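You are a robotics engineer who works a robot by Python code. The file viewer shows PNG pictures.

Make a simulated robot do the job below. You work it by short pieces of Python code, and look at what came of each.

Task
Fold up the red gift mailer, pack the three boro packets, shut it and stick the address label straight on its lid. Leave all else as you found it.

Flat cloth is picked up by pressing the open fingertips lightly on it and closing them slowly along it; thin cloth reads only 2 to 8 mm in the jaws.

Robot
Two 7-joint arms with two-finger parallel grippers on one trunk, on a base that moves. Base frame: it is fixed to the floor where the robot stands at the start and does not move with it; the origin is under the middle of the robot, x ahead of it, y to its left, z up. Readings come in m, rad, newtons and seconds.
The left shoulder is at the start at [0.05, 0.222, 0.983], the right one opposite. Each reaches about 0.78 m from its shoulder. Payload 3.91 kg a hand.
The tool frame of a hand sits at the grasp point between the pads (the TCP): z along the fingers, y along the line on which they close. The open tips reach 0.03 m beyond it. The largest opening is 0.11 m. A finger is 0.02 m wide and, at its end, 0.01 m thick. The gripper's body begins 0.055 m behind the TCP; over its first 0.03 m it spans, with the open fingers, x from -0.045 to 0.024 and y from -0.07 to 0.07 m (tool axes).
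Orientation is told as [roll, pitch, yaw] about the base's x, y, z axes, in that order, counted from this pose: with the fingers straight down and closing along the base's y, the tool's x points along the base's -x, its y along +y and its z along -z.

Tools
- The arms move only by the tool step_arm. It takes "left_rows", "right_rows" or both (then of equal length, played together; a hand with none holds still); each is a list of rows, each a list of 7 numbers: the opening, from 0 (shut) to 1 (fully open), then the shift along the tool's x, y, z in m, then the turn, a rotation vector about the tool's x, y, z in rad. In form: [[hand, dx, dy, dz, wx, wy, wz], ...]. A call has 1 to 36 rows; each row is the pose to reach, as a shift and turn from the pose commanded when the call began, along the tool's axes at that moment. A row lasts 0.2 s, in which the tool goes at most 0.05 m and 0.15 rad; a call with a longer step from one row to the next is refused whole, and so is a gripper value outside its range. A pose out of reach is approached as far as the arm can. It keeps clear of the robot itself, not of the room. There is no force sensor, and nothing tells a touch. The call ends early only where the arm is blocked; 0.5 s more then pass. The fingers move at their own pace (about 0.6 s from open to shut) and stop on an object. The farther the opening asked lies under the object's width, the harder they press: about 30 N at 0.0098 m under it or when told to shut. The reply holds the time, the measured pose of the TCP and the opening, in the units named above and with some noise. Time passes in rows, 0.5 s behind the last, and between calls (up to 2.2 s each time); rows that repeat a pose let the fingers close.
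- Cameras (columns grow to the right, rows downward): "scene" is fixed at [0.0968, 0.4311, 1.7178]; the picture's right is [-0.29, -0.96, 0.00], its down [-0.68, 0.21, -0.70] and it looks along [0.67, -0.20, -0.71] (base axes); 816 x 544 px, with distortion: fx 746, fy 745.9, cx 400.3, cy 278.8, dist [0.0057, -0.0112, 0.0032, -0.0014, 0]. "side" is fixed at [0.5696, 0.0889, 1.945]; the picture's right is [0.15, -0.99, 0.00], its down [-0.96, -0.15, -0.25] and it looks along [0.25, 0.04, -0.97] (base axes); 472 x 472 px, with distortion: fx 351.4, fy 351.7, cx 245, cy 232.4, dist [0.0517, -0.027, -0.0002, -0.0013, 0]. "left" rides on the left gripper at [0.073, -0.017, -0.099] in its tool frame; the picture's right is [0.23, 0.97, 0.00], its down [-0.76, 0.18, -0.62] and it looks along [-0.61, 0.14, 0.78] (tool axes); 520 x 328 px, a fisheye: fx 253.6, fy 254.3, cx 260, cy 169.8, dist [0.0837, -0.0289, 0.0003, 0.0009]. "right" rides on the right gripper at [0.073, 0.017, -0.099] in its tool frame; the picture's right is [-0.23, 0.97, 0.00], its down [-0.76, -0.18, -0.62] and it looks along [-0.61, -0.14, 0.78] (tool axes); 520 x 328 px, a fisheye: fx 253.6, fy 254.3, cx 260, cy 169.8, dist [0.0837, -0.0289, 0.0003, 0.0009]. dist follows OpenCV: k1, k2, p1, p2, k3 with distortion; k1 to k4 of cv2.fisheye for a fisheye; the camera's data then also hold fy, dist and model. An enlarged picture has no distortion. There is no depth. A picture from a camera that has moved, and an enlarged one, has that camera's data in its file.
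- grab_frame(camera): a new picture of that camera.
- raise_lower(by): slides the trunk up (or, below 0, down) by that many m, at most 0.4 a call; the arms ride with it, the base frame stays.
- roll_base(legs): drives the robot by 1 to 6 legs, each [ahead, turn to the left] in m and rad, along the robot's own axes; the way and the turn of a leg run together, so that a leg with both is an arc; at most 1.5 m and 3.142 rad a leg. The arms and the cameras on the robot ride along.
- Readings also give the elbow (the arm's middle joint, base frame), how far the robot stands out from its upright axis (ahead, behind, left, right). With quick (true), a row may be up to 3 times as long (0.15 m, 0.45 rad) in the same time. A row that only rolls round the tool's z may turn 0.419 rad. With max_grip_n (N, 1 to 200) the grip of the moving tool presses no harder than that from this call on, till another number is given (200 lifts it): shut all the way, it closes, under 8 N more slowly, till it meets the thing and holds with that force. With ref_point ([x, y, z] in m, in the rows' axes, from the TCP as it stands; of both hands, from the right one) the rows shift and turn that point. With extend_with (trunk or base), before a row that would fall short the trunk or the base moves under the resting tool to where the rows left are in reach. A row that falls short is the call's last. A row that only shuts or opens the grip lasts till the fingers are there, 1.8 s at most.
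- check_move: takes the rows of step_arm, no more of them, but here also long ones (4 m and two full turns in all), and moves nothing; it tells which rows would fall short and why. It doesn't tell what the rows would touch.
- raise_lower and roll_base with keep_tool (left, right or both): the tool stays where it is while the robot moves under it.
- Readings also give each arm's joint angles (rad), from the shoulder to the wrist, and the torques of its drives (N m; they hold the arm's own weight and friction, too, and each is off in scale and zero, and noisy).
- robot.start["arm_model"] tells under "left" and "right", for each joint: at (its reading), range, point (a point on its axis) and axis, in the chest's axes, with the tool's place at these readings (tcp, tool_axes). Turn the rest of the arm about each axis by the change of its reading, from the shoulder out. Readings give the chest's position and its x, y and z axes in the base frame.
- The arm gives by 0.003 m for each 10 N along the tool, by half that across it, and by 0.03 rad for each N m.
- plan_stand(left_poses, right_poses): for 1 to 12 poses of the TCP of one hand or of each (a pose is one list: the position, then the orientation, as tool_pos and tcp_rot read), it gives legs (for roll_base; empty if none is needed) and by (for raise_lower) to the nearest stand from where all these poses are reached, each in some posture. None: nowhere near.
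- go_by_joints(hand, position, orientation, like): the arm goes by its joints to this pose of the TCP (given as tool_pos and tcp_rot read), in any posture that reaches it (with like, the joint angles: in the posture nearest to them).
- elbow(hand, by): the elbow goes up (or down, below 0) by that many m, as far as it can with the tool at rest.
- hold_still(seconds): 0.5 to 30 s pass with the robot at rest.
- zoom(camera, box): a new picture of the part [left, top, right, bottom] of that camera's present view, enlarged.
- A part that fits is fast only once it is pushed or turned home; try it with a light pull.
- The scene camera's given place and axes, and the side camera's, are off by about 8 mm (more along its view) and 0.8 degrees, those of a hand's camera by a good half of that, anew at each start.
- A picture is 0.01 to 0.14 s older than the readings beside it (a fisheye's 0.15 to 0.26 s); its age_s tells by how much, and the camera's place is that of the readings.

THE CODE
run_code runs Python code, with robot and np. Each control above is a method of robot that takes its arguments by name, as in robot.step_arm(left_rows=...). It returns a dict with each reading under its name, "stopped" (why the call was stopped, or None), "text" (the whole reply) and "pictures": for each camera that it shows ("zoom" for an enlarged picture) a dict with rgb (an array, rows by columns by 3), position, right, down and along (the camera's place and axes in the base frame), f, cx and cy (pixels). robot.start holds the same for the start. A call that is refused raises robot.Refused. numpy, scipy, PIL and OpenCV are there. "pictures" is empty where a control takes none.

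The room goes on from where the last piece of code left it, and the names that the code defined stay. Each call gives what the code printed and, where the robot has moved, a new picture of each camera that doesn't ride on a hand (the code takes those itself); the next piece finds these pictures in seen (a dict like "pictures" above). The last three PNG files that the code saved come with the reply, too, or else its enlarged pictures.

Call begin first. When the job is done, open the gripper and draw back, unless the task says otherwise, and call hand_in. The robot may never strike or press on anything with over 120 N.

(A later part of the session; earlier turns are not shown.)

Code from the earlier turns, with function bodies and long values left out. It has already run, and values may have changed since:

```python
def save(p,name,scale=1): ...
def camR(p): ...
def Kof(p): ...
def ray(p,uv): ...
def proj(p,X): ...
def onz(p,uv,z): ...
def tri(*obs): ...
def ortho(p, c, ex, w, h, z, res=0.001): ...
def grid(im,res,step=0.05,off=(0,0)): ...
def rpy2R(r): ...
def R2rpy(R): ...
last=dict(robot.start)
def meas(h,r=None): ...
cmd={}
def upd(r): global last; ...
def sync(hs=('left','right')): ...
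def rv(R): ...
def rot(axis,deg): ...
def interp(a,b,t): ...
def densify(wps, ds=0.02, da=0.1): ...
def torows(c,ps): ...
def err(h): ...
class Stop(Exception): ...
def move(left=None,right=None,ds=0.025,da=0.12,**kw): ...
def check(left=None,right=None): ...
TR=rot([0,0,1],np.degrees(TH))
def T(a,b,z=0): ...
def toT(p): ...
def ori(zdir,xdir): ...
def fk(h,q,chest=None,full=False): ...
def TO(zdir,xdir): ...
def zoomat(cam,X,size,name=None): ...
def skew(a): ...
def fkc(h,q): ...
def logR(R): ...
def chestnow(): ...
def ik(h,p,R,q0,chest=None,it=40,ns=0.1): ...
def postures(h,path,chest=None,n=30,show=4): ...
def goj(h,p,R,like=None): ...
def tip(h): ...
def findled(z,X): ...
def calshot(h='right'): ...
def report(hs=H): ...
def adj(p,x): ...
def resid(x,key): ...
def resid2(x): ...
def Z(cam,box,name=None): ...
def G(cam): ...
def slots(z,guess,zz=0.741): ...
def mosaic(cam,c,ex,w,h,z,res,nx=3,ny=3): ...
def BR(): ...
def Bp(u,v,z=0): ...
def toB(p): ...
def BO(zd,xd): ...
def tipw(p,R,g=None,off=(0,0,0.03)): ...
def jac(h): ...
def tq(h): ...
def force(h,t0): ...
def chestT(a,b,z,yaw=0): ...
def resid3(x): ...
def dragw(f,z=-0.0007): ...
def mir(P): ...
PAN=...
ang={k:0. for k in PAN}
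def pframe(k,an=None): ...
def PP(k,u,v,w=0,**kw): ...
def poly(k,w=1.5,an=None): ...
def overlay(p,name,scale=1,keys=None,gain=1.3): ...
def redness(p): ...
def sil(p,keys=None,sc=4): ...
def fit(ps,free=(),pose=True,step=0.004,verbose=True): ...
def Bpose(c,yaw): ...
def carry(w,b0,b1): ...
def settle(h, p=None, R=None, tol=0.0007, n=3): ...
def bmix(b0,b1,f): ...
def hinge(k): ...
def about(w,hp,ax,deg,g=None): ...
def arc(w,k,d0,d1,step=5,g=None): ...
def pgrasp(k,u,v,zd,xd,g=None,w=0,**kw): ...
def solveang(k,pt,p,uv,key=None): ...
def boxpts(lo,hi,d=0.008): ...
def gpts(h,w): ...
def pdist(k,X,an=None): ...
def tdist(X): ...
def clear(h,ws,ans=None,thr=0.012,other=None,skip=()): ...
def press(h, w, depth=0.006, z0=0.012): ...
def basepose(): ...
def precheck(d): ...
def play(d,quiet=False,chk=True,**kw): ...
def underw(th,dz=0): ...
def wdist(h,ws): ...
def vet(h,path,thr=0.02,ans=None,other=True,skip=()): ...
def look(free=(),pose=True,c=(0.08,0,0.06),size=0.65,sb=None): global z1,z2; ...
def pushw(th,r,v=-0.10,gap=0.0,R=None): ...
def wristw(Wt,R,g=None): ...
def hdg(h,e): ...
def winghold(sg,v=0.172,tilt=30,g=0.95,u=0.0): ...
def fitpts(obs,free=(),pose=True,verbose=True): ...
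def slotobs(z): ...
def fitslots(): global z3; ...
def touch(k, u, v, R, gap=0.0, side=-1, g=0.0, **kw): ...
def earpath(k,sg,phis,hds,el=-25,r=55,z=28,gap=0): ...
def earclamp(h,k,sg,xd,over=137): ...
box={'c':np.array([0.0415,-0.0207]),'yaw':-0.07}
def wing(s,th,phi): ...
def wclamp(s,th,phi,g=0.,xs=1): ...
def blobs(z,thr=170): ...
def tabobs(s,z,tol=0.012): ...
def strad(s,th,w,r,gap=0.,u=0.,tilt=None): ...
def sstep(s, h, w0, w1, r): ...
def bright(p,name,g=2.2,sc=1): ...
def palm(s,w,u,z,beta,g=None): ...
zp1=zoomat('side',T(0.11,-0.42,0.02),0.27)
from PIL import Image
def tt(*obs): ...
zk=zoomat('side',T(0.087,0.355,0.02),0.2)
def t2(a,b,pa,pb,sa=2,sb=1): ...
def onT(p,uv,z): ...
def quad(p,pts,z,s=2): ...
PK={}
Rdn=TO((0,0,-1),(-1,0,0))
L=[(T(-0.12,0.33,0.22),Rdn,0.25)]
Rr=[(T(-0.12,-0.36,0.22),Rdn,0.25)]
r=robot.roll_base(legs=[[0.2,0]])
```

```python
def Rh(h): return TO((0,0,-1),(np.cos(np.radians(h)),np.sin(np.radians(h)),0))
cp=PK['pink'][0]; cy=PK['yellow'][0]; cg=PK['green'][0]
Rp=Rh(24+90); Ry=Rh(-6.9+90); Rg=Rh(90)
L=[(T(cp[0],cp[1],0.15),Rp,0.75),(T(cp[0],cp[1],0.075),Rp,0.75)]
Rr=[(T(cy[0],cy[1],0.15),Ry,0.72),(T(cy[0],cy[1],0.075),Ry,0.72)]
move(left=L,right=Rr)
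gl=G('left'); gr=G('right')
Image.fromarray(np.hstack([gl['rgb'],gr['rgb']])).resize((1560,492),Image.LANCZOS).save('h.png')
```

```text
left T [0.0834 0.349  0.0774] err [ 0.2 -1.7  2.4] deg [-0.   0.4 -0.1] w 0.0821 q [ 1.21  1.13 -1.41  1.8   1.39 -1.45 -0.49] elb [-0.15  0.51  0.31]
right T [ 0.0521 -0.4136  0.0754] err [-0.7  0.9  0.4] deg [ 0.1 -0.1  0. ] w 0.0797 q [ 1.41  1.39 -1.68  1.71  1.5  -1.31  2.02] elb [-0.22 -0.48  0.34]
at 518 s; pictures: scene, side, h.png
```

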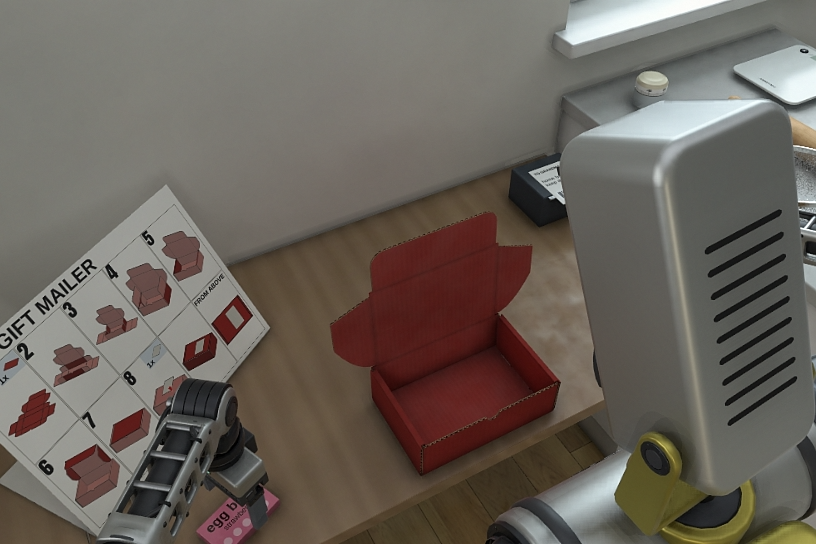

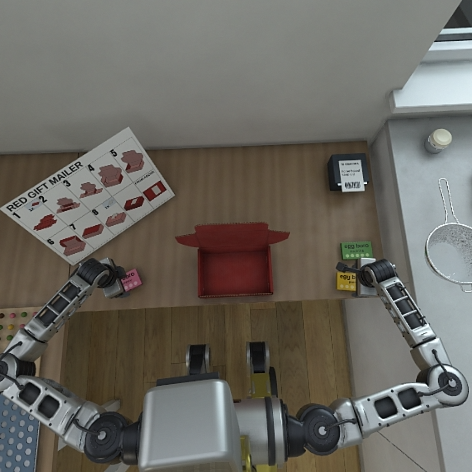

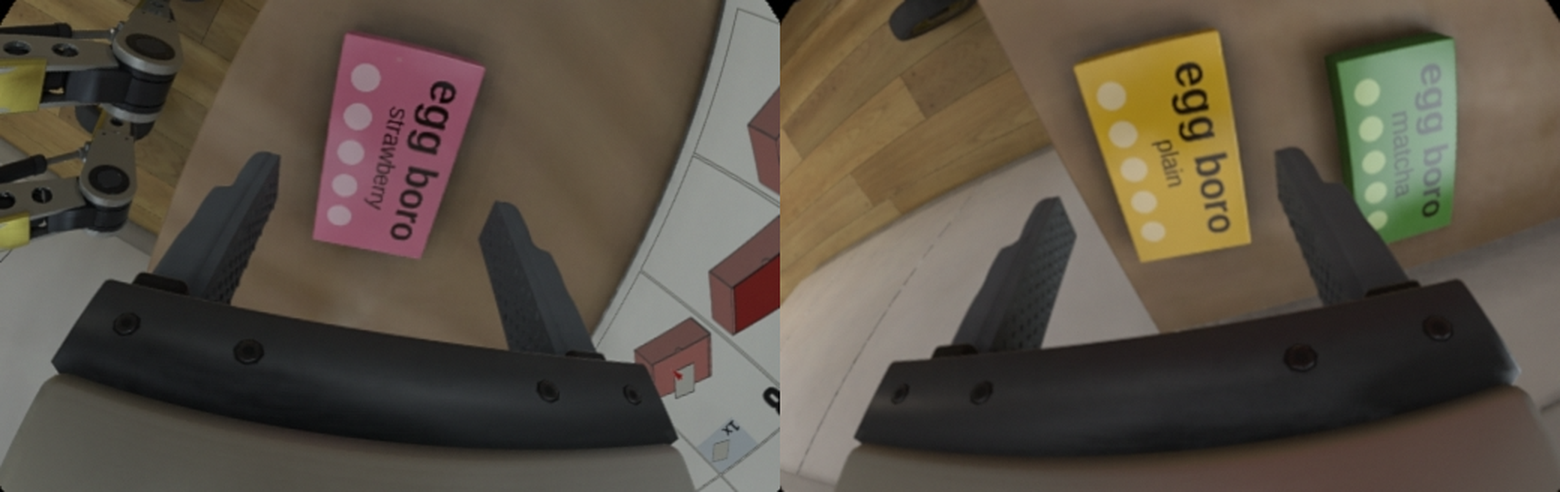

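```python
L=[(T(cp[0],cp[1],0.045),Rp,0.75),(T(cp[0],cp[1],0.034),Rp,0.75)]
Rr=[(T(cy[0],cy[1],0.045),Ry,0.72),(T(cy[0],cy[1],0.034),Ry,0.72)]
move(left=L,right=Rr,ds=0.012)
settle('left',T(cp[0],cp[1],0.033)); settle('right',T(cy[0],cy[1],0.033))
move(left=[(cmd['left'][0],Rp,0.0)]*1,right=[(cmd['right'][0],Ry,0.0)]*1,max_grip_n=12)
r=robot.hold_still(seconds=0.8); upd(r); print(r['left_width'],r['right_width'])
gl=G('left'); gr=G('right')
Image.fromarray(np.hstack([gl['rgb'],gr['rgb']])).resize((1560,492),Image.LANCZOS).save('h.png')
```

```text
left T [0.083  0.3493 0.0341] err [-0.2 -1.3  0.1] deg [-0.   0.4 -0.2] w 0.0821 q [ 1.13  1.11 -1.44  1.75  1.34 -1.36 -0.5 ] elb [-0.15  0.5   0.29]
right T [ 0.0515 -0.4149  0.0352] err [-1.3 -0.4  1.2] deg [ 0.1 -0.1  0. ] w 0.0797 q [ 1.32  1.35 -1.71  1.66  1.48 -1.2   2.02] elb [-0.21 -0.48  0.33]
left T [0.0824 0.3514 0.0329] err [-1.6  0.7  1.6] deg [-0.   0.2  0.1] w 0.0568 q [ 1.13  1.11 -1.44  1.75  1.33 -1.35 -0.5 ] elb [-0.15  0.51  0.29]
right T [ 0.0522 -0.4152  0.0345] err [0.  0.3 1.2] deg [ 0.1 -0.2  0. ] w 0.0569 q [ 1.32  1.35 -1.71  1.66  1.48 -1.19  2.02] elb [-0.21 -0.48  0.33]
0.0568 0.0566
at 525 s; pictures: scene, side, h.png
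```

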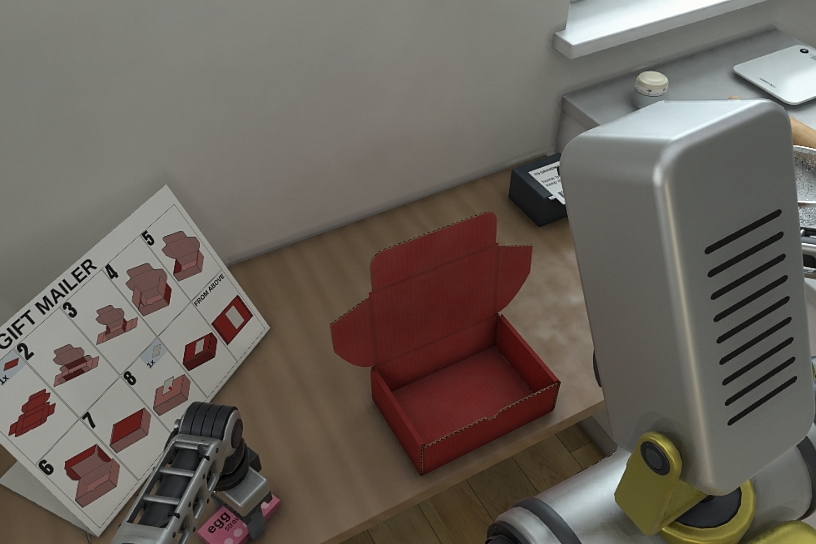

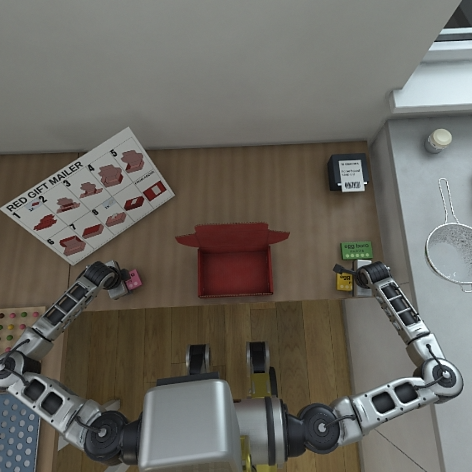

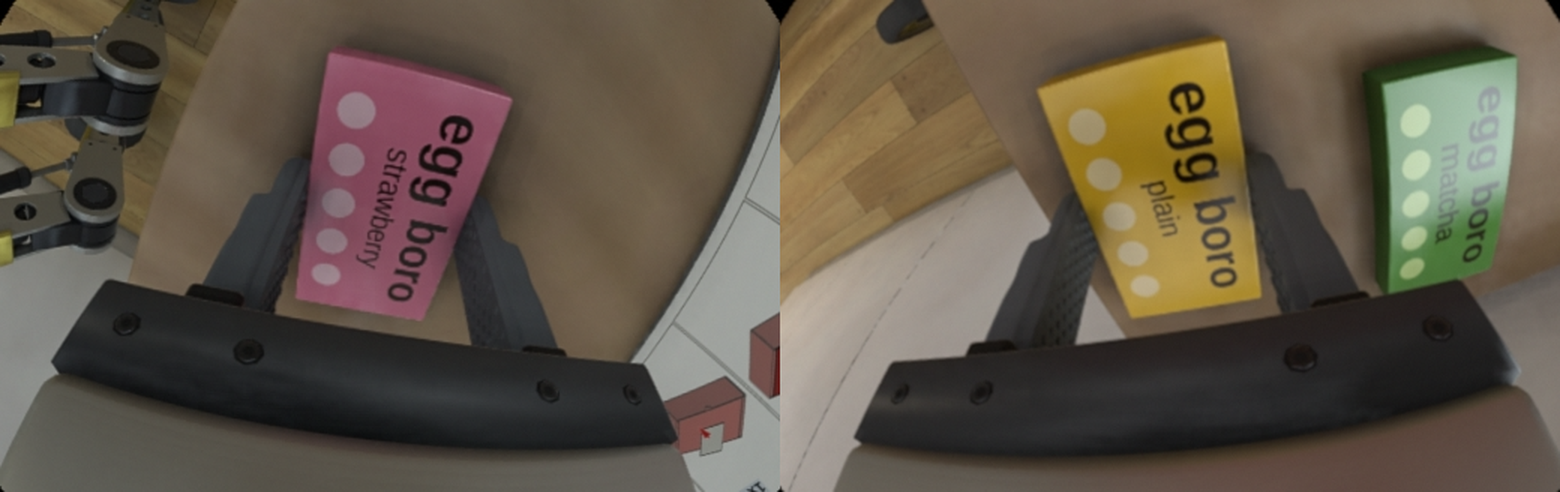

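```python
box['c']=np.array([0.0988,-0.0216]); box['yaw']=-0.005
move(left=[(T(cp[0],cp[1],0.06),Rp,0.0),(T(0.06,0.30,0.15),Rdn,0.0)],right=[(T(cy[0],cy[1],0.06),Ry,0.0),(T(0.06,-0.38,0.15),Rdn,0.0)])
Rb=BO((0,0,-1),(-1,0,0))
path=[(Bp(-0.02,0.039,0.15),Rb,0.0),(Bp(0.004,0.039,0.13),Rb,0.0),(Bp(0.004,0.039,0.06),Rb,0.0)]
print(vet('left',[(p,R,0.55) for p,R,g in path]+[(Bp(0.004,0.039,0.037),Rb,0.6)],0.02))
```

```text
left T [0.0581 0.3008 0.151 ] err [-1.9  0.8  1. ] deg [0.1 0.1 0.2] w 0.0568 q [ 1.25  1.1  -1.25  2.    1.46 -1.66  0.87] elb [-0.14  0.51  0.32]
right T [ 0.0599 -0.3813  0.1505] err [-0.1 -1.3  0.5] deg [ 0.1 -0.2 -0.2] w 0.0566 q [ 1.44  1.37 -1.49  1.8   1.53 -1.53  0.44] elb [-0.21 -0.48  0.35]
wrist dist 0.351..0.473 18 | left fing+/base 4mm@17; fing-/base 4mm@17; fing+/table 7mm@17; fing-/table 7mm@17; body/inL 17mm@17; body/spL 17mm@17; body/ebL 20mm@17
  reach ok
True
at 529 s; pictures: scene, side
```

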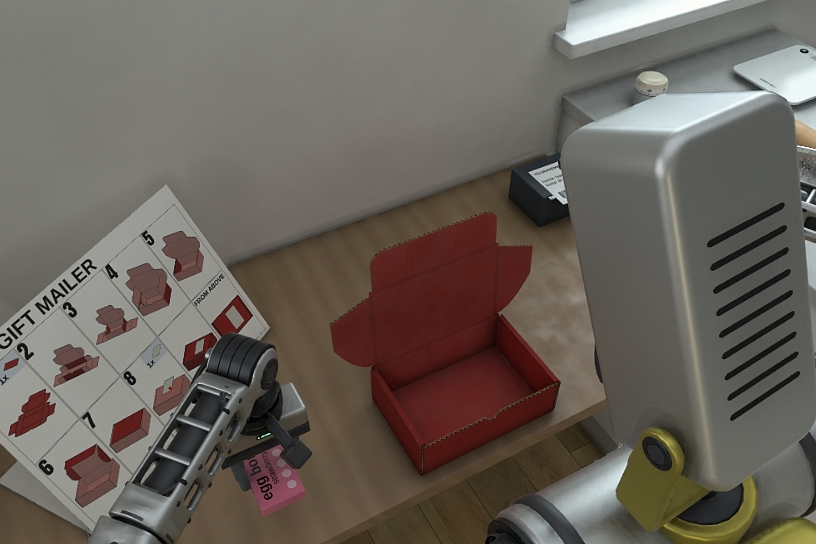

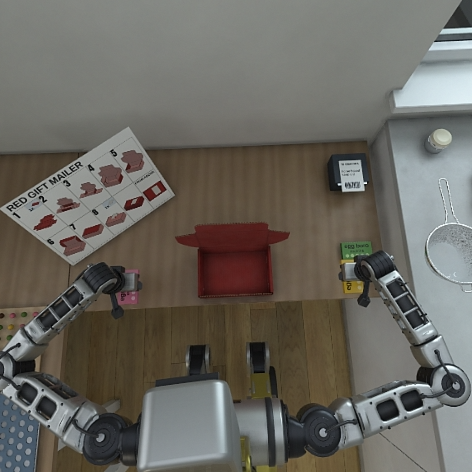

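```python
move(left=path)
move(left=[(Bp(0.004,0.039,0.0375),Rb,0.0)],ds=0.01)
settle('left',Bp(0.004,0.039,0.0365))
p=cmd['left'][0]
move(left=[(p,Rb,0.62),(p,Rb,0.62)])
move(left=[(Bp(0.004,0.039,0.13),Rb,0.62),(Bp(-0.03,0.039,0.16),Rb,0.62),(T(0.04,0.28,0.18),Rdn,0.3)])
pathR=[(Bp(-0.02,-0.04,0.15),Rb,0.0),(Bp(0.004,-0.04,0.13),Rb,0.0),(Bp(0.004,-0.04,0.06),Rb,0.0)]
print(vet('right',[(p,R,0.55) for p,R,g in pathR]+[(Bp(0.004,-0.04,0.038),Rb,0.6)],0.02))
```

```text
left T [0.1003 0.0162 0.0619] err [-2.5 -1.2  1.9] deg [0.2 0.1 0. ] w 0.0568 q [ 1.22  0.18 -1.46  1.45  1.22 -1.57  1.25] elb [-0.01  0.29  0.26]
left T [0.1004 0.0162 0.0406] err [-2.4 -1.2  3.1] deg [0.1 0.1 0.2] w 0.0568 q [ 1.18  0.18 -1.48  1.42  1.19 -1.53  1.23] elb [-0.01  0.28  0.25]
left T [0.1025 0.0182 0.0374] err [-2.6 -0.7  2.4] deg [0.2 0.1 0.1] w 0.0678 q [ 1.18  0.18 -1.48  1.4   1.18 -1.53  1.22] elb [-0.01  0.28  0.25]
left T [0.0366 0.2809 0.1826] err [-3.4  0.9  2.6] deg [-0.2  0.1  0.1] w 0.0328 q [ 1.34  1.1  -1.25  2.09  1.54 -1.72  0.97] elb [-0.14  0.51  0.33]
wrist dist 0.359..0.434 19 | right fing+/base 5mm@18; fing-/base 5mm@18; fing+/table 8mm@18; fing-/table 8mm@18; body/inR 17mm@18; body/spR 17mm@18
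  reach ok
True
at 540 s; pictures: scene, side
```

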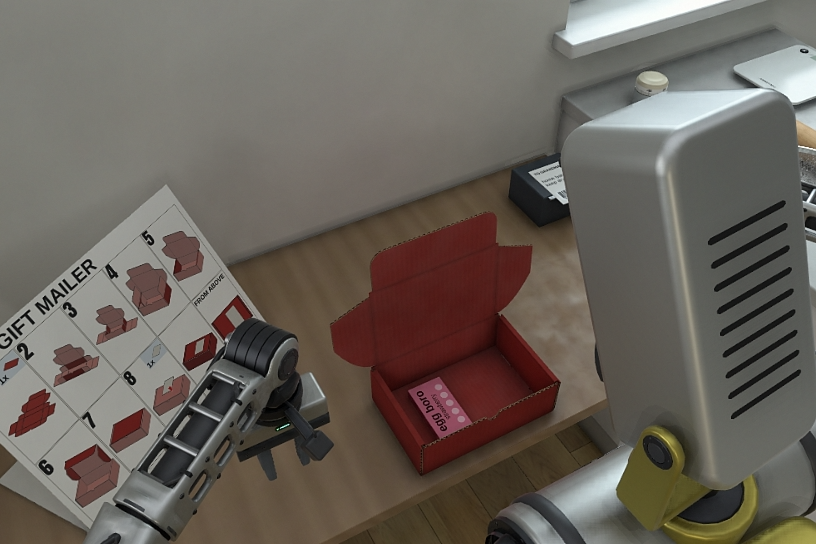

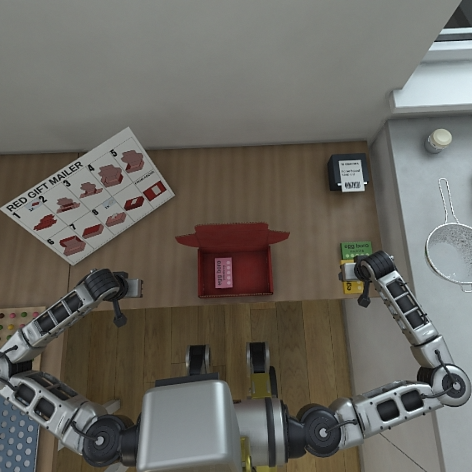

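```python
move(right=pathR)
move(right=[(Bp(0.004,-0.04,0.039),Rb,0.0)],ds=0.01)
settle('right',Bp(0.004,-0.04,0.038))
p=cmd['right'][0]
move(right=[(p,Rb,0.61),(p,Rb,0.61)])
move(right=[(Bp(0.004,-0.04,0.13),Rb,0.61),(Bp(-0.03,-0.04,0.16),Rb,0.61),(T(0.06,-0.36,0.16),Rdn,0.72),(T(cg[0],cg[1],0.15),Rg,0.72),(T(cg[0],cg[1],0.075),Rg,0.72)])
gr=G('right'); save(gr,'h.png',2)
```

```text
right T [ 0.1015 -0.0602  0.0632] err [-1.3  1.4  3.2] deg [-0.1 -0.2  0.2] w 0.0566 q [ 1.33  0.49 -1.6   1.66  1.34 -1.44  1.18] elb [-0.02 -0.32  0.29]
right T [ 0.1022 -0.0625  0.0416] err [-0.6 -0.9  2.6] deg [-0.1 -0.1  0.2] w 0.0566 q [ 1.29  0.48 -1.62  1.62  1.31 -1.41  1.17] elb [-0.03 -0.31  0.28]
right T [ 0.103  -0.0616  0.0397] err [-0.1 -0.9  2.1] deg [-0.1 -0.2  0.2] w 0.0669 q [ 1.28  0.48 -1.62  1.62  1.3  -1.41  1.17] elb [-0.03 -0.31  0.28]
right T [ 0.1593 -0.443   0.0746] err [ 0.2  0.3 -0.4] deg [ 0.  0. -0.] w 0.0787 q [ 1.31  1.03 -1.48  1.1   1.52 -1.38  1.64] elb [-0.12 -0.44  0.32]
at 555 s; pictures: scene, side, h.png
```

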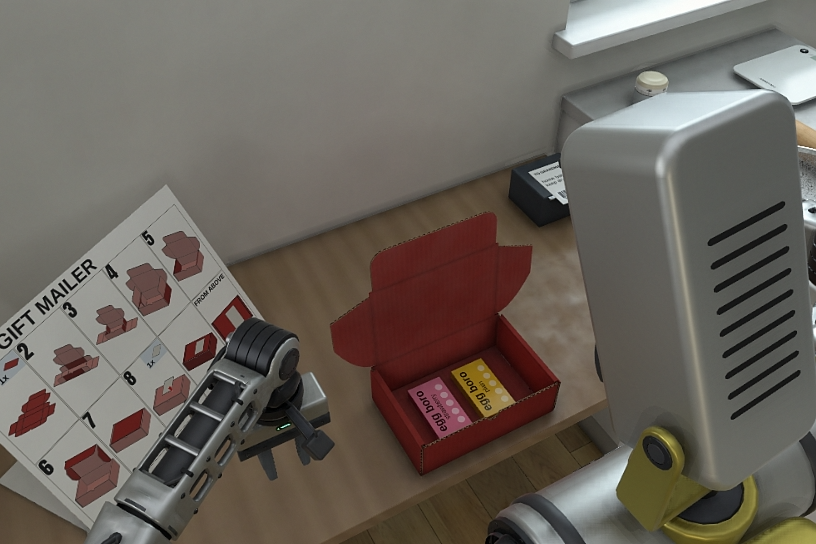

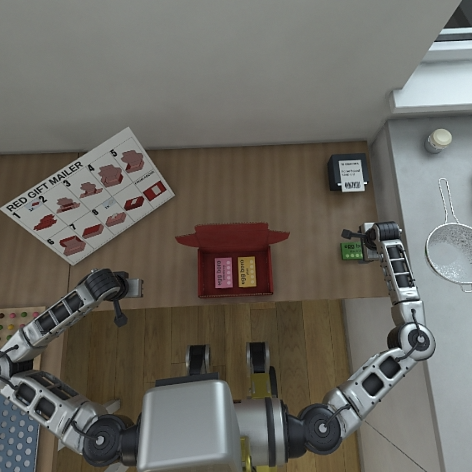

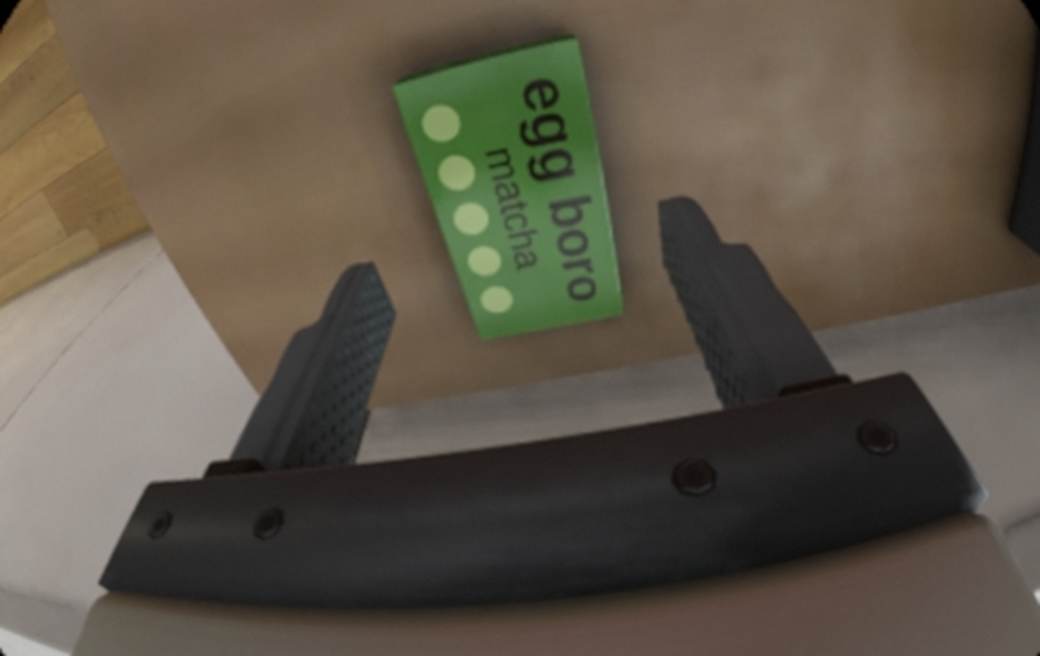

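```python
move(right=[(T(cg[0],cg[1],0.045),Rg,0.72),(T(cg[0],cg[1],0.034),Rg,0.72)],ds=0.012)
settle('right',T(cg[0],cg[1],0.0335))
z0=toT(meas('right')[0])[2]; print(z0)
move(right=[(cmd['right'][0],Rg,0.0)],max_grip_n=12)
r=robot.hold_still(seconds=0.6); upd(r); print(r['right_width'])
assert 0.05<r['right_width']<0.06
move(right=[(T(cg[0],cg[1],0.06),Rg,0.0),(T(0.10,-0.40,0.15),Rg,0.0),(T(0.06,-0.34,0.15),Rdn,0.0),(Bp(-0.02,-0.001,0.15),Rb,0.0),(Bp(0.004,-0.001,0.13),Rb,0.0),(Bp(0.004,-0.001,0.07),Rb,0.0)])
move(right=[(Bp(0.004,-0.001,z0+0.0195),Rb,0.0)],ds=0.008)
settle('right',Bp(0.004,-0.001,z0+0.019))
p=cmd['right'][0]
move(right=[(p,Rb,0.63),(p,Rb,0.63)])
move(right=[(Bp(0.004,-0.001,0.13),Rb,0.63),(Bp(-0.03,-0.02,0.16),Rb,0.63),(T(0.02,-0.33,0.2),Rdn,0.3)])
look(pose=False,c=(0.1,-0.02,0.1),size=0.45)
```

```text
right T [ 0.1587 -0.4433  0.0334] err [-0.5 -0.  -0.6] deg [ 0.1 -0.1  0.2] w 0.0787 q [ 1.23  0.99 -1.48  1.02  1.52 -1.3   1.6 ] elb [-0.12 -0.44  0.3 ]
0.033399999999999985
right T [ 0.1587 -0.4433  0.0334] err [-0.5 -0.  -0.6] deg [ 0.1 -0.1  0.2] w 0.0569 q [ 1.23  0.99 -1.48  1.03  1.52 -1.3   1.61] elb [-0.12 -0.44  0.3 ]
0.0567
right T [ 0.1014 -0.0227  0.0709] err [-1.4 -0.1  0.9] deg [ 0.3 -0.2  0.2] w 0.0567 q [ 1.34  0.38 -1.57  1.6   1.35 -1.48  1.23] elb [-0.01 -0.29  0.29]
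right T [ 0.102  -0.0231  0.0537] err [-0.8 -0.5  0.8] deg [ 0.2 -0.2  0.2] w 0.0567 q [ 1.31  0.37 -1.59  1.58  1.32 -1.46  1.22] elb [-0.01 -0.29  0.28]
right T [ 0.1009 -0.0227  0.0526] err [-1.8  0.6  1.6] deg [ 0.3 -0.2  0.2] w 0.0697 q [ 1.3   0.37 -1.59  1.58  1.32 -1.45  1.22] elb [-0.01 -0.28  0.28]
right T [ 0.0196 -0.3319  0.201 ] err [-0.4 -1.9  1. ] deg [ 0.2 -0.2  0.2] w 0.0332 q [ 1.44  1.41 -1.31  2.05  1.61 -1.69  0.63] elb [-0.23 -0.49  0.35]
at 574 s; pictures: scene, side, b.png, c.png
```

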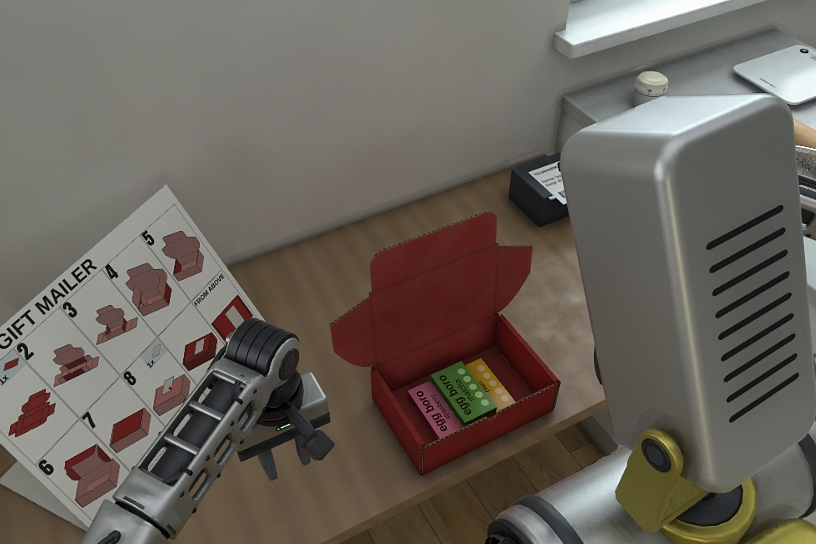

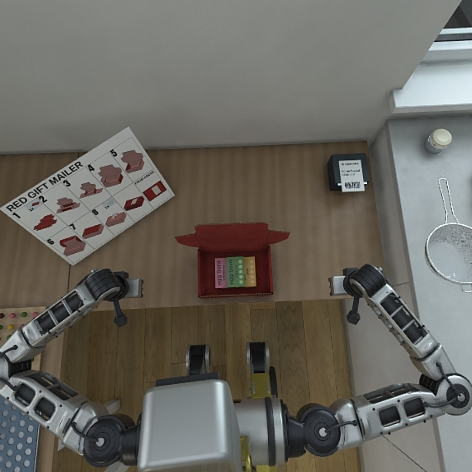

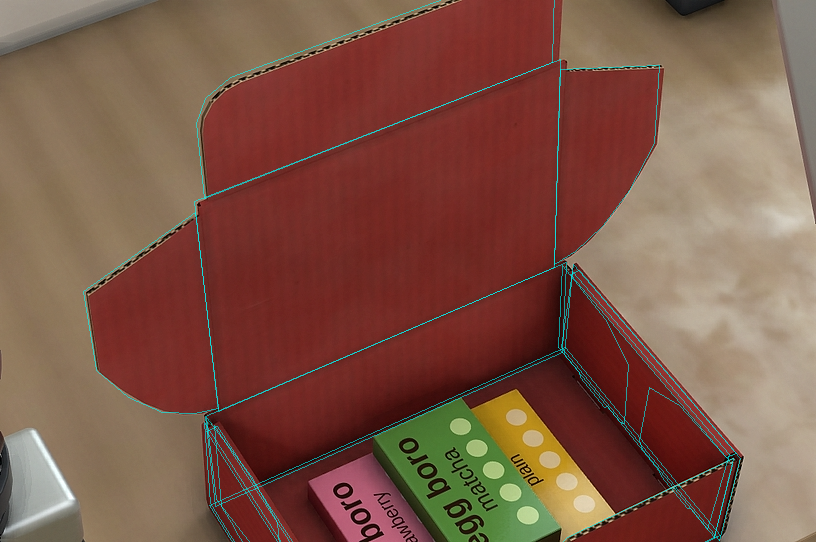

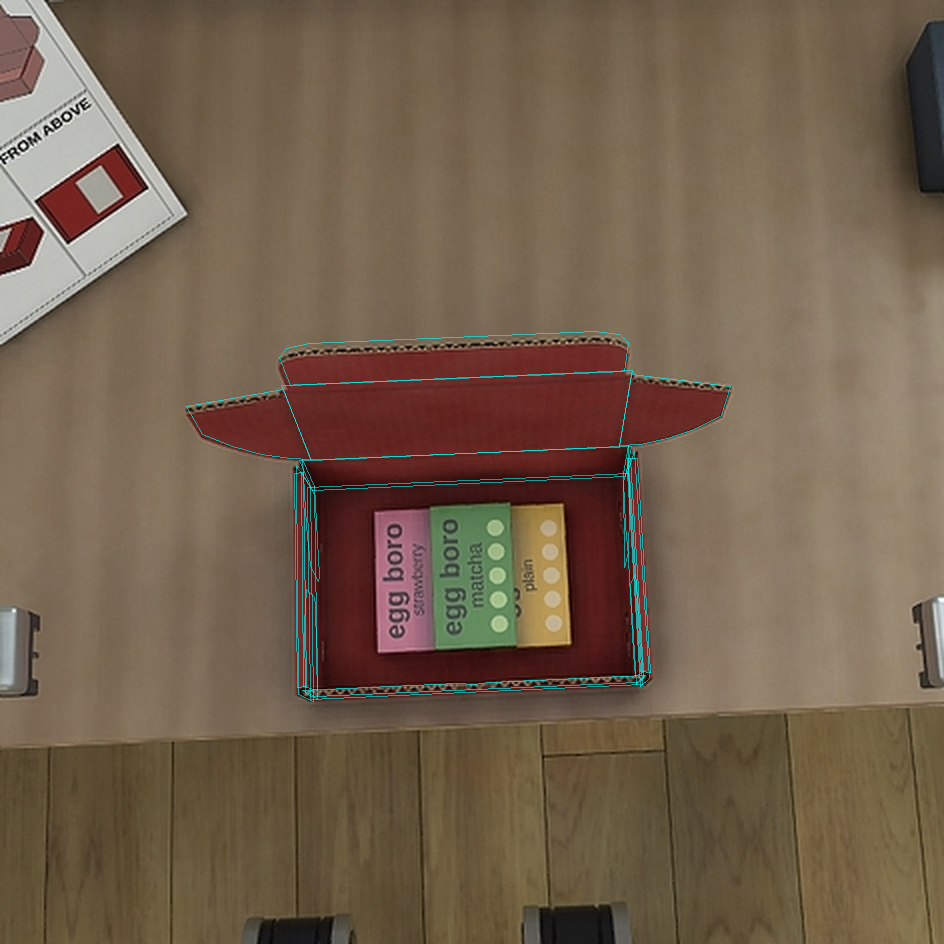

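```python
ang['tuck']=3.0
def show(w):
    p,R,g=w; print('T',toT(p),'z',TR.T@R[:,2],'x',TR.T@R[:,0],g)
print(toT(PP('lid',298,0,0)), toT(PP('tuck',364.5,0,0)), toT(PP('flL',240,159,0)), toT(PP('flL',240,159,-1.4)))
wc=pgrasp('lid',298+15,-35,(-1,0,0),(0,-1,0),0.35); show(wc)
print(hinge('flL'), hinge('flR'), hinge('lid'), hinge('tuck'))
print(hdg(-105,-45), TR.T@hdg(-105,-45))
print(np.array(PAN['flL']) if not isinstance(PAN['flL'],(dict,tuple)) else PAN['flL'])
print(PAN['tuck'], PAN['lid'], PAN['front'])
```

```text
[ 0.1978 -0.0216  0.2219] [ 0.2013 -0.0216  0.2883] [0.1918 0.1374 0.1642] [0.1932 0.1374 0.164 ]
T [ 0.2025 -0.0566  0.2666] z [-0.1045  0.     -0.9945] x [-0.0001 -1.      0.    ] 0.35
(array([0.7671, 0.2657, 0.6655]), array([0.1026, 0.0201, 0.9945])) (array([0.8084, 0.0554, 0.6655]), array([-0.1026, -0.0201, -0.9945])) (array([0.8031, 0.1636, 0.814 ]), array([ 0.1927, -0.9813,  0.    ])) (array([0.8183, 0.1665, 0.9619]), array([ 0.1927, -0.9813,  0.    ]))
[np.float64(-0.1830127018922194), np.float64(-0.6830127018922194), np.float64(-0.7071067811865475)] [-0.3113 -0.6349 -0.7071]
('lid', (0, 107.2), (1, 0), [(151.5, 107.2), (155, 121), (166, 139), (186, 156), (214, 170.7), (269, 170.7), (291, 107.2)])
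('lid', (298, 0), (0, -1), [(298, -102), (298, 102), (345, 102), (358, 96), (364.5, 82), (364.5, -82), (358, -96), (345, -102)]) ('back', (149.3, 0), (0, -1), [(149.3, -107.2), (149.3, 107.2), (298, 107.2), (298, -107.2)]) ('base', (-76.5, 0), (0, 1), [(-76.5, -115.2), (-76.5, 115.2), (-149.3, 115.2), (-149.3, 11), (-138.5, 0), (-149.3, -11), (-149.3, -115.2)])
at 574 s; pictures: none, as the robot has not moved
```

```python
def clampw(u,v,side,g): return pgrasp('lid',u,v,(-1,0,0),(0,side,0),g)
pR=[(T(0.08,-0.30,0.27),Rh(-120),0.4),clampw(320,-260,-1,0.4),clampw(320,-35,-1,0.4),clampw(284,-35,-1,0.4)]
print(vet('right',pR,0.02))
def flapR(th,s):
    # s=+1 left flap, -1 right flap
    h=np.interp(th,[0,45,90,150],[-102,-92,-72,-38])*s
    return TO(hdg(h,-42),(0,0,1))
def flapw(th,s,gap=0.0,r=52,u=238):
    k='flL' if s>0 else 'flR'
    return touch(k,u,s*(107.2+r),flapR(th,s),gap,-1,0.0,**{k:th})
for th in (0,45,90,142): show(flapw(th,1))
pL=[(T(0.10,0.30,0.22),TO(hdg(-60,-60),(1,-1,1)),0.0),(T(0.235,0.24,0.2),flapR(0,1),0.0),flapw(0,1,0.02),flapw(0,1,0.003)]
print(vet('left',pL,0.02))
ths=list(range(0,143,8))+[142]
print(clear('left',[flapw(t,1) for t in ths],[{'flL':t} for t in ths],0.025,other=pR[-1]))
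print(wdist('left',[flapw(t,1) for t in ths]) if False else '')
```

```text
wrist dist 0.345..0.540 23 | right body/tuck 3mm@22; fing+/tuck 17mm@22
  reach ok
True
T [0.2083 0.1594 0.181 ] z [-0.1545 -0.7269 -0.6691] x [-0.1391 -0.6545  0.7431] 0.0
T [0.1647 0.1536 0.1852] z [-0.0259 -0.7427 -0.6691] x [-0.0234 -0.6687  0.7431] 0.0
T [0.133  0.117  0.1877] z [ 0.2296 -0.7068 -0.6691] x [ 0.2068 -0.6364  0.7431] 0.0
T [0.1372 0.0645 0.1862] z [ 0.5476 -0.5024 -0.6691] x [ 0.4931 -0.4523  0.7431] 0.0
wrist dist 0.338..0.568 28 | left fing+/flL 2mm@27; fing-/flL 12mm@27
  reach ok
True
left fing+/flL -1mm@1; fing-/flL -0mm@18
None
at 574 s; pictures: scene, side
```

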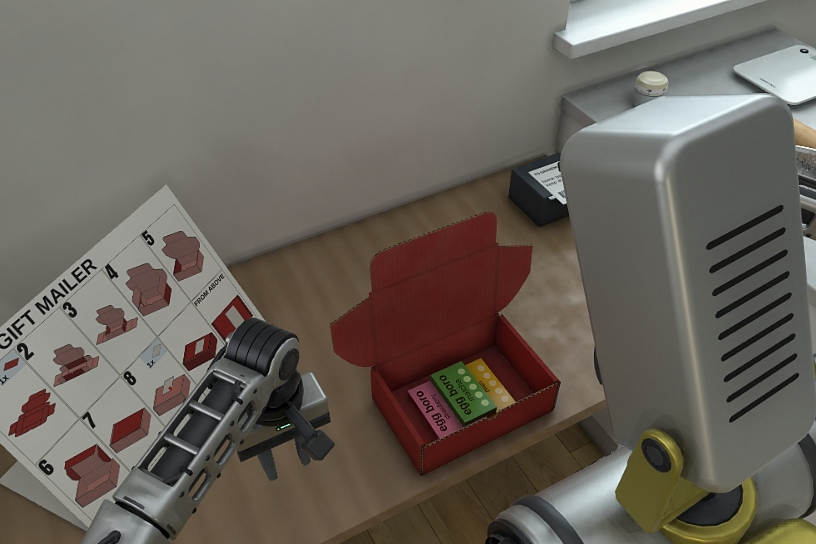

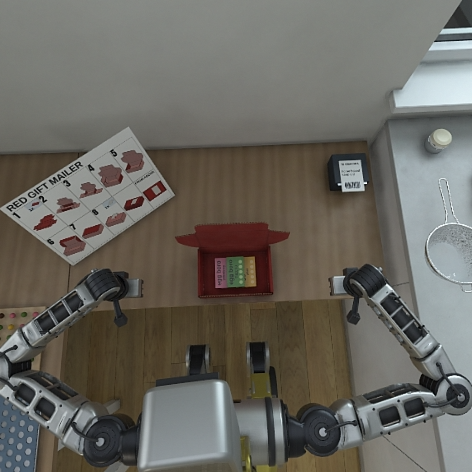

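```python
move(right=pR[:3],max_grip_n=200)
wc=clampw(287,-35,-1,0.4)
move(right=[wc],ds=0.012)
settle('right',wc[0])
gr=G('right'); save(gr,'h.png',2)
look(pose=False,c=(0.16,-0.02,0.17),size=0.5)
```

```text
right T [ 0.2026 -0.0549  0.2737] err [-0.7  1.7  0.1] deg [-0.2 -0.2  0.1] w 0.0442 q [ 1.71  0.2  -1.44  0.95  1.67 -1.85 -0.79] elb [ 0.   -0.23  0.4 ]
right T [ 0.1977 -0.0559  0.2405] err [-2.1  0.7 -0.2] deg [-0.1 -0.2  0.2] w 0.0442 q [ 1.65  0.23 -1.45  1.03  1.64 -1.8  -0.76] elb [ 0.   -0.25  0.38]
at 582 s; pictures: scene, side, h.png, b.png, c.png
```

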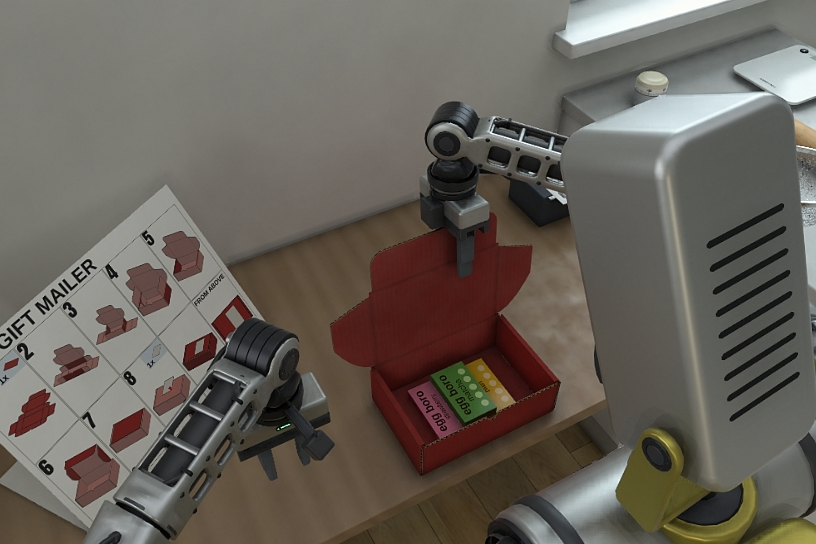

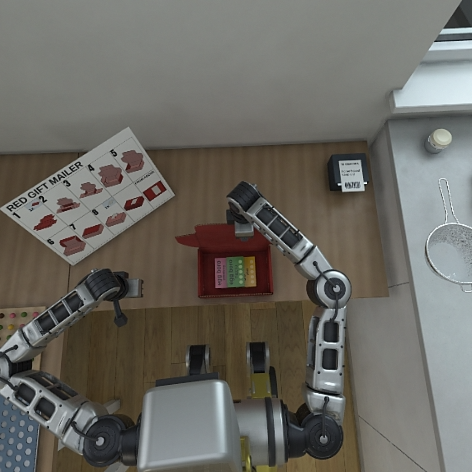

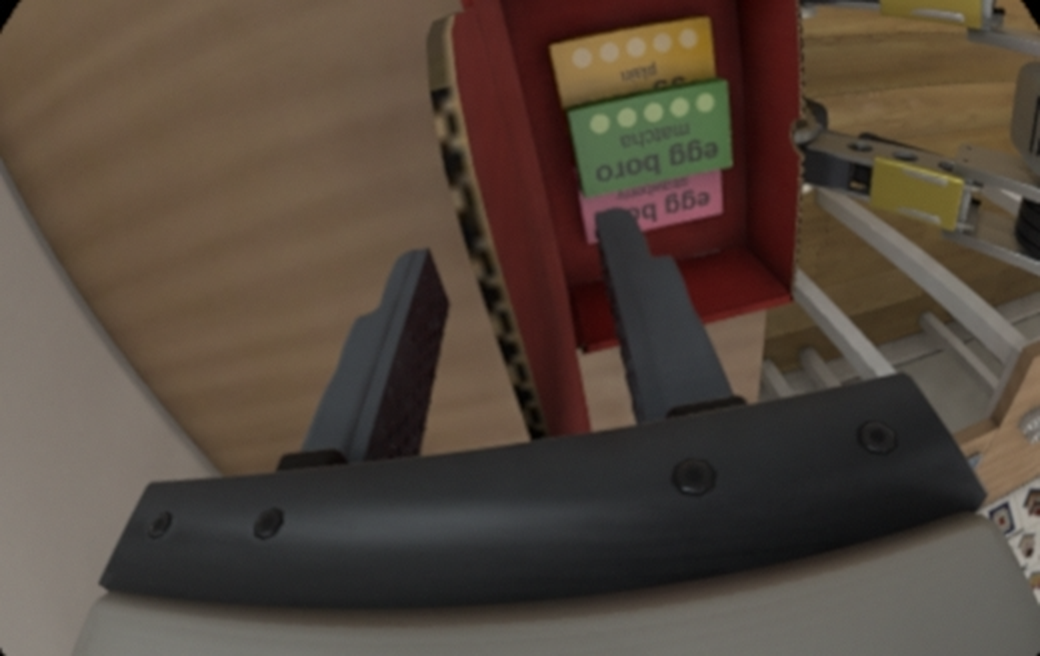

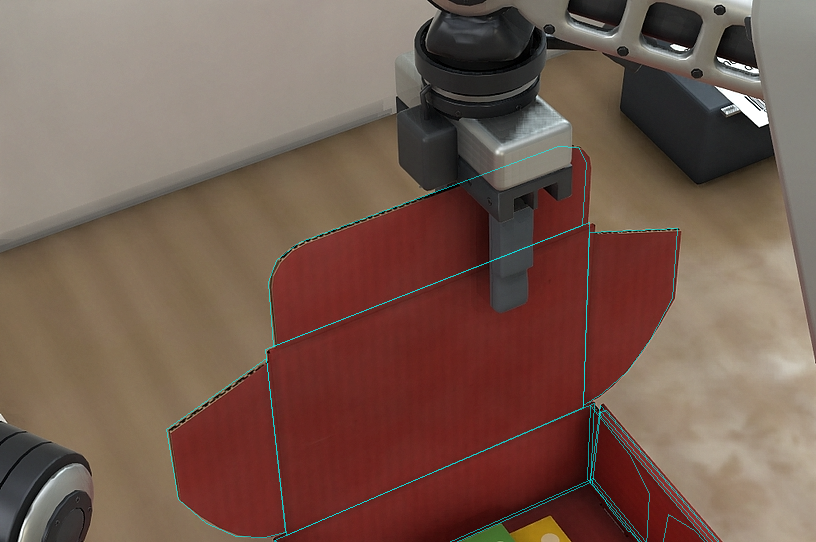

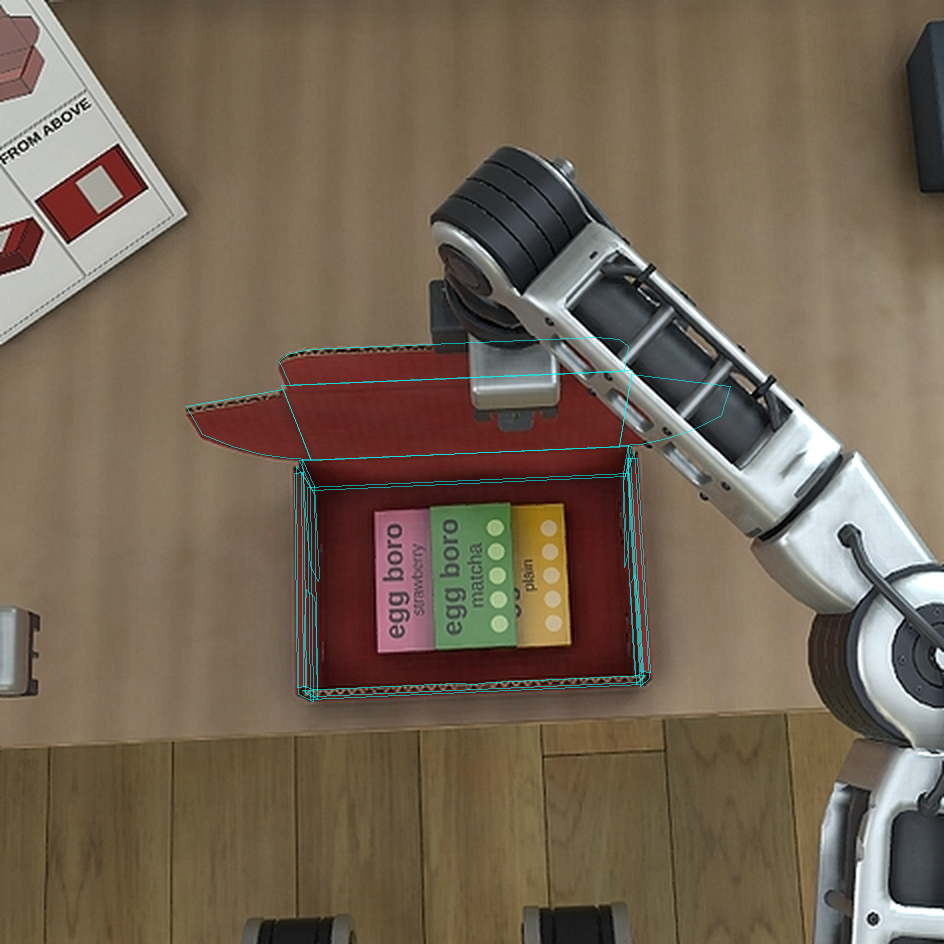

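```python
wc=clampw(287,15,-1,0.4)
print(clear('left',[flapw(t,1) for t in ths],[{'flL':t} for t in ths],0.03,other=wc))
move(right=[wc]); settle('right',wc[0])
p=cmd['right'][0]
move(right=[(p,wc[1],0.1),(p,wc[1],0.0)],max_grip_n=200)
r=robot.hold_still(seconds=0.5); upd(r); print(r['right_width'])
print(vet('left',pL,0.02))
move(left=pL[:3])
look(pose=False,c=(0.16,0.04,0.17),size=0.5)
```

```text
left fing+/flL -1mm@1; fing-/flL -0mm@18; fing-/lid 26mm@18
None
right T [ 0.1993 -0.0049  0.2422] err [-0.5  1.7  1.5] deg [-0.1 -0.2  0.1] w 0.0442 q [ 1.65  0.07 -1.44  0.88  1.62 -1.8  -0.75] elb [ 0.01 -0.2   0.39]
right T [ 0.2004 -0.0072  0.2409] err [-0.6 -0.6  1.7] deg [-0.1 -0.   0.2] w 0.0026 q [ 1.65  0.07 -1.44  0.87  1.62 -1.8  -0.75] elb [ 0.01 -0.2   0.38]
0.0026
wrist dist 0.339..0.569 28 | left fing+/flL 2mm@27; fing-/flL 12mm@27
  reach ok
True
left T [0.227  0.1594 0.1795] err [-1.3  0.   0.6] deg [0.1 0.1 0.1] w 0.0 q [ 1.3   0.48 -1.14  0.87  2.02 -1.53  1.7 ] elb [-0.02  0.37  0.29]
at 593 s; pictures: scene, side, b.png, c.png
```

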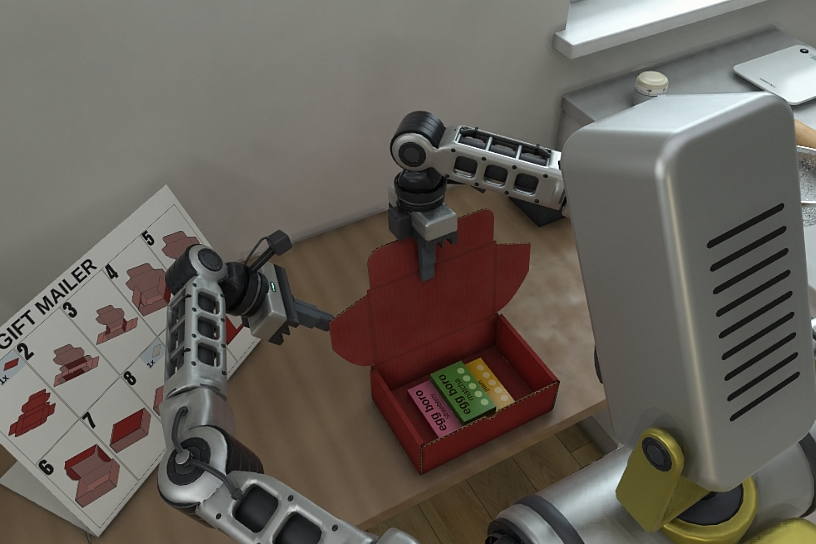

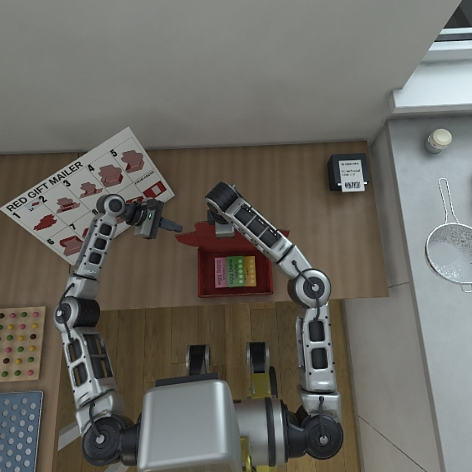

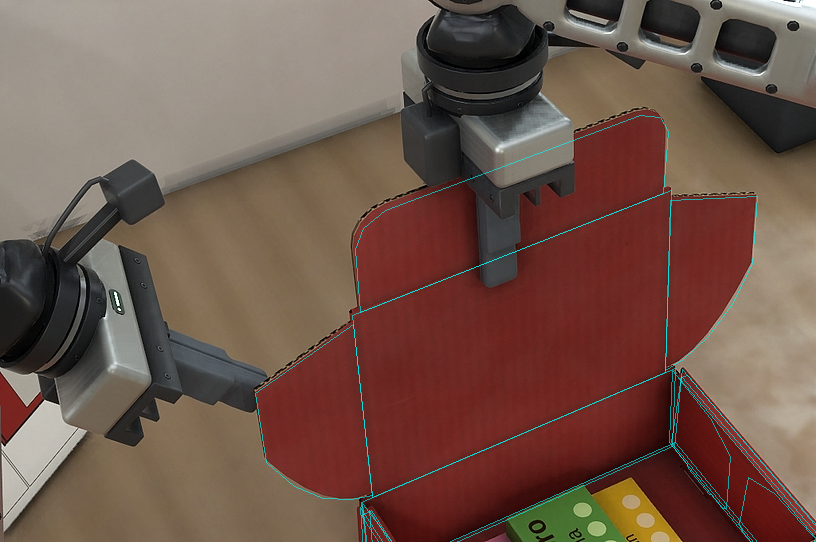

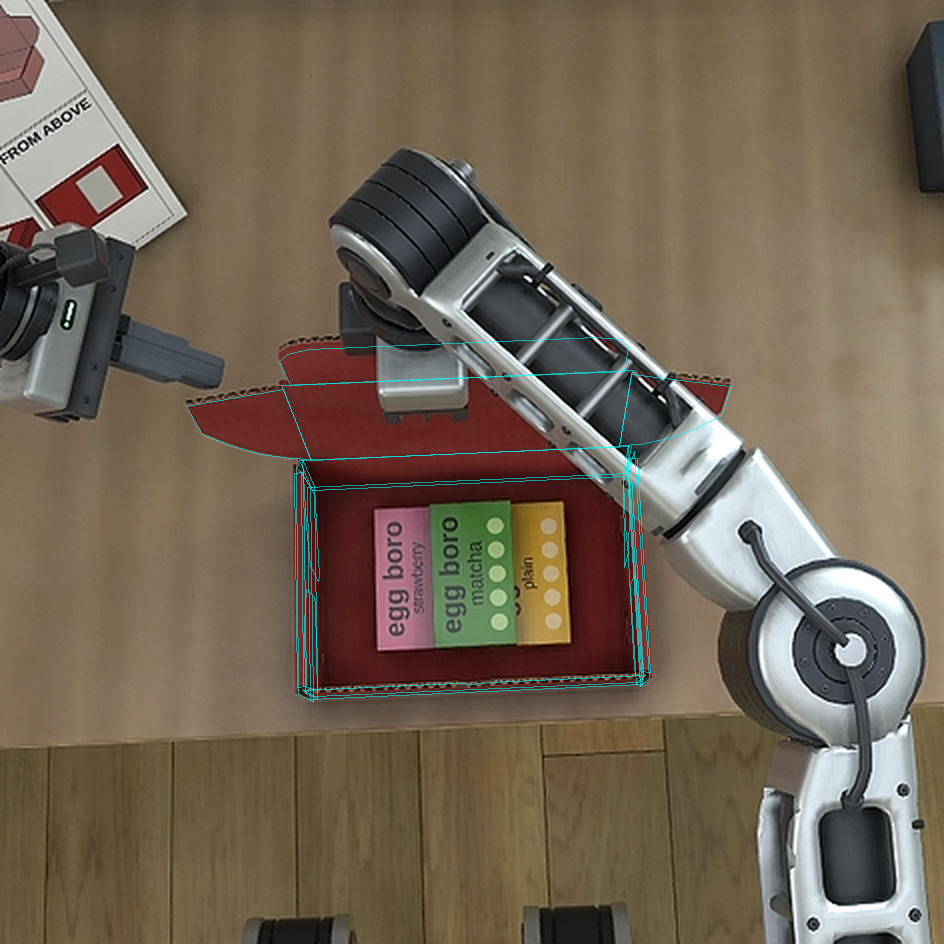

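```python
box['c']=np.array([0.1003,-0.0216]); ang['tuck']=0
move(left=[flapw(0,1,0.004)]+[flapw(t,1,r=50) for t in range(0,66,5)],ds=0.008)
ang['flL']=65
look(pose=False,c=(0.16,0.04,0.17),size=0.5)
```

```text
left T [0.1486 0.1411 0.1872] err [-1.7  1.5  0.7] deg [ 0.  -0.2  0. ] w 0.0 q [ 1.16  0.86 -1.16  1.67  1.9  -1.07  2.31] elb [-0.09  0.46  0.29]
at 597 s; pictures: scene, side, b.png, c.png
```

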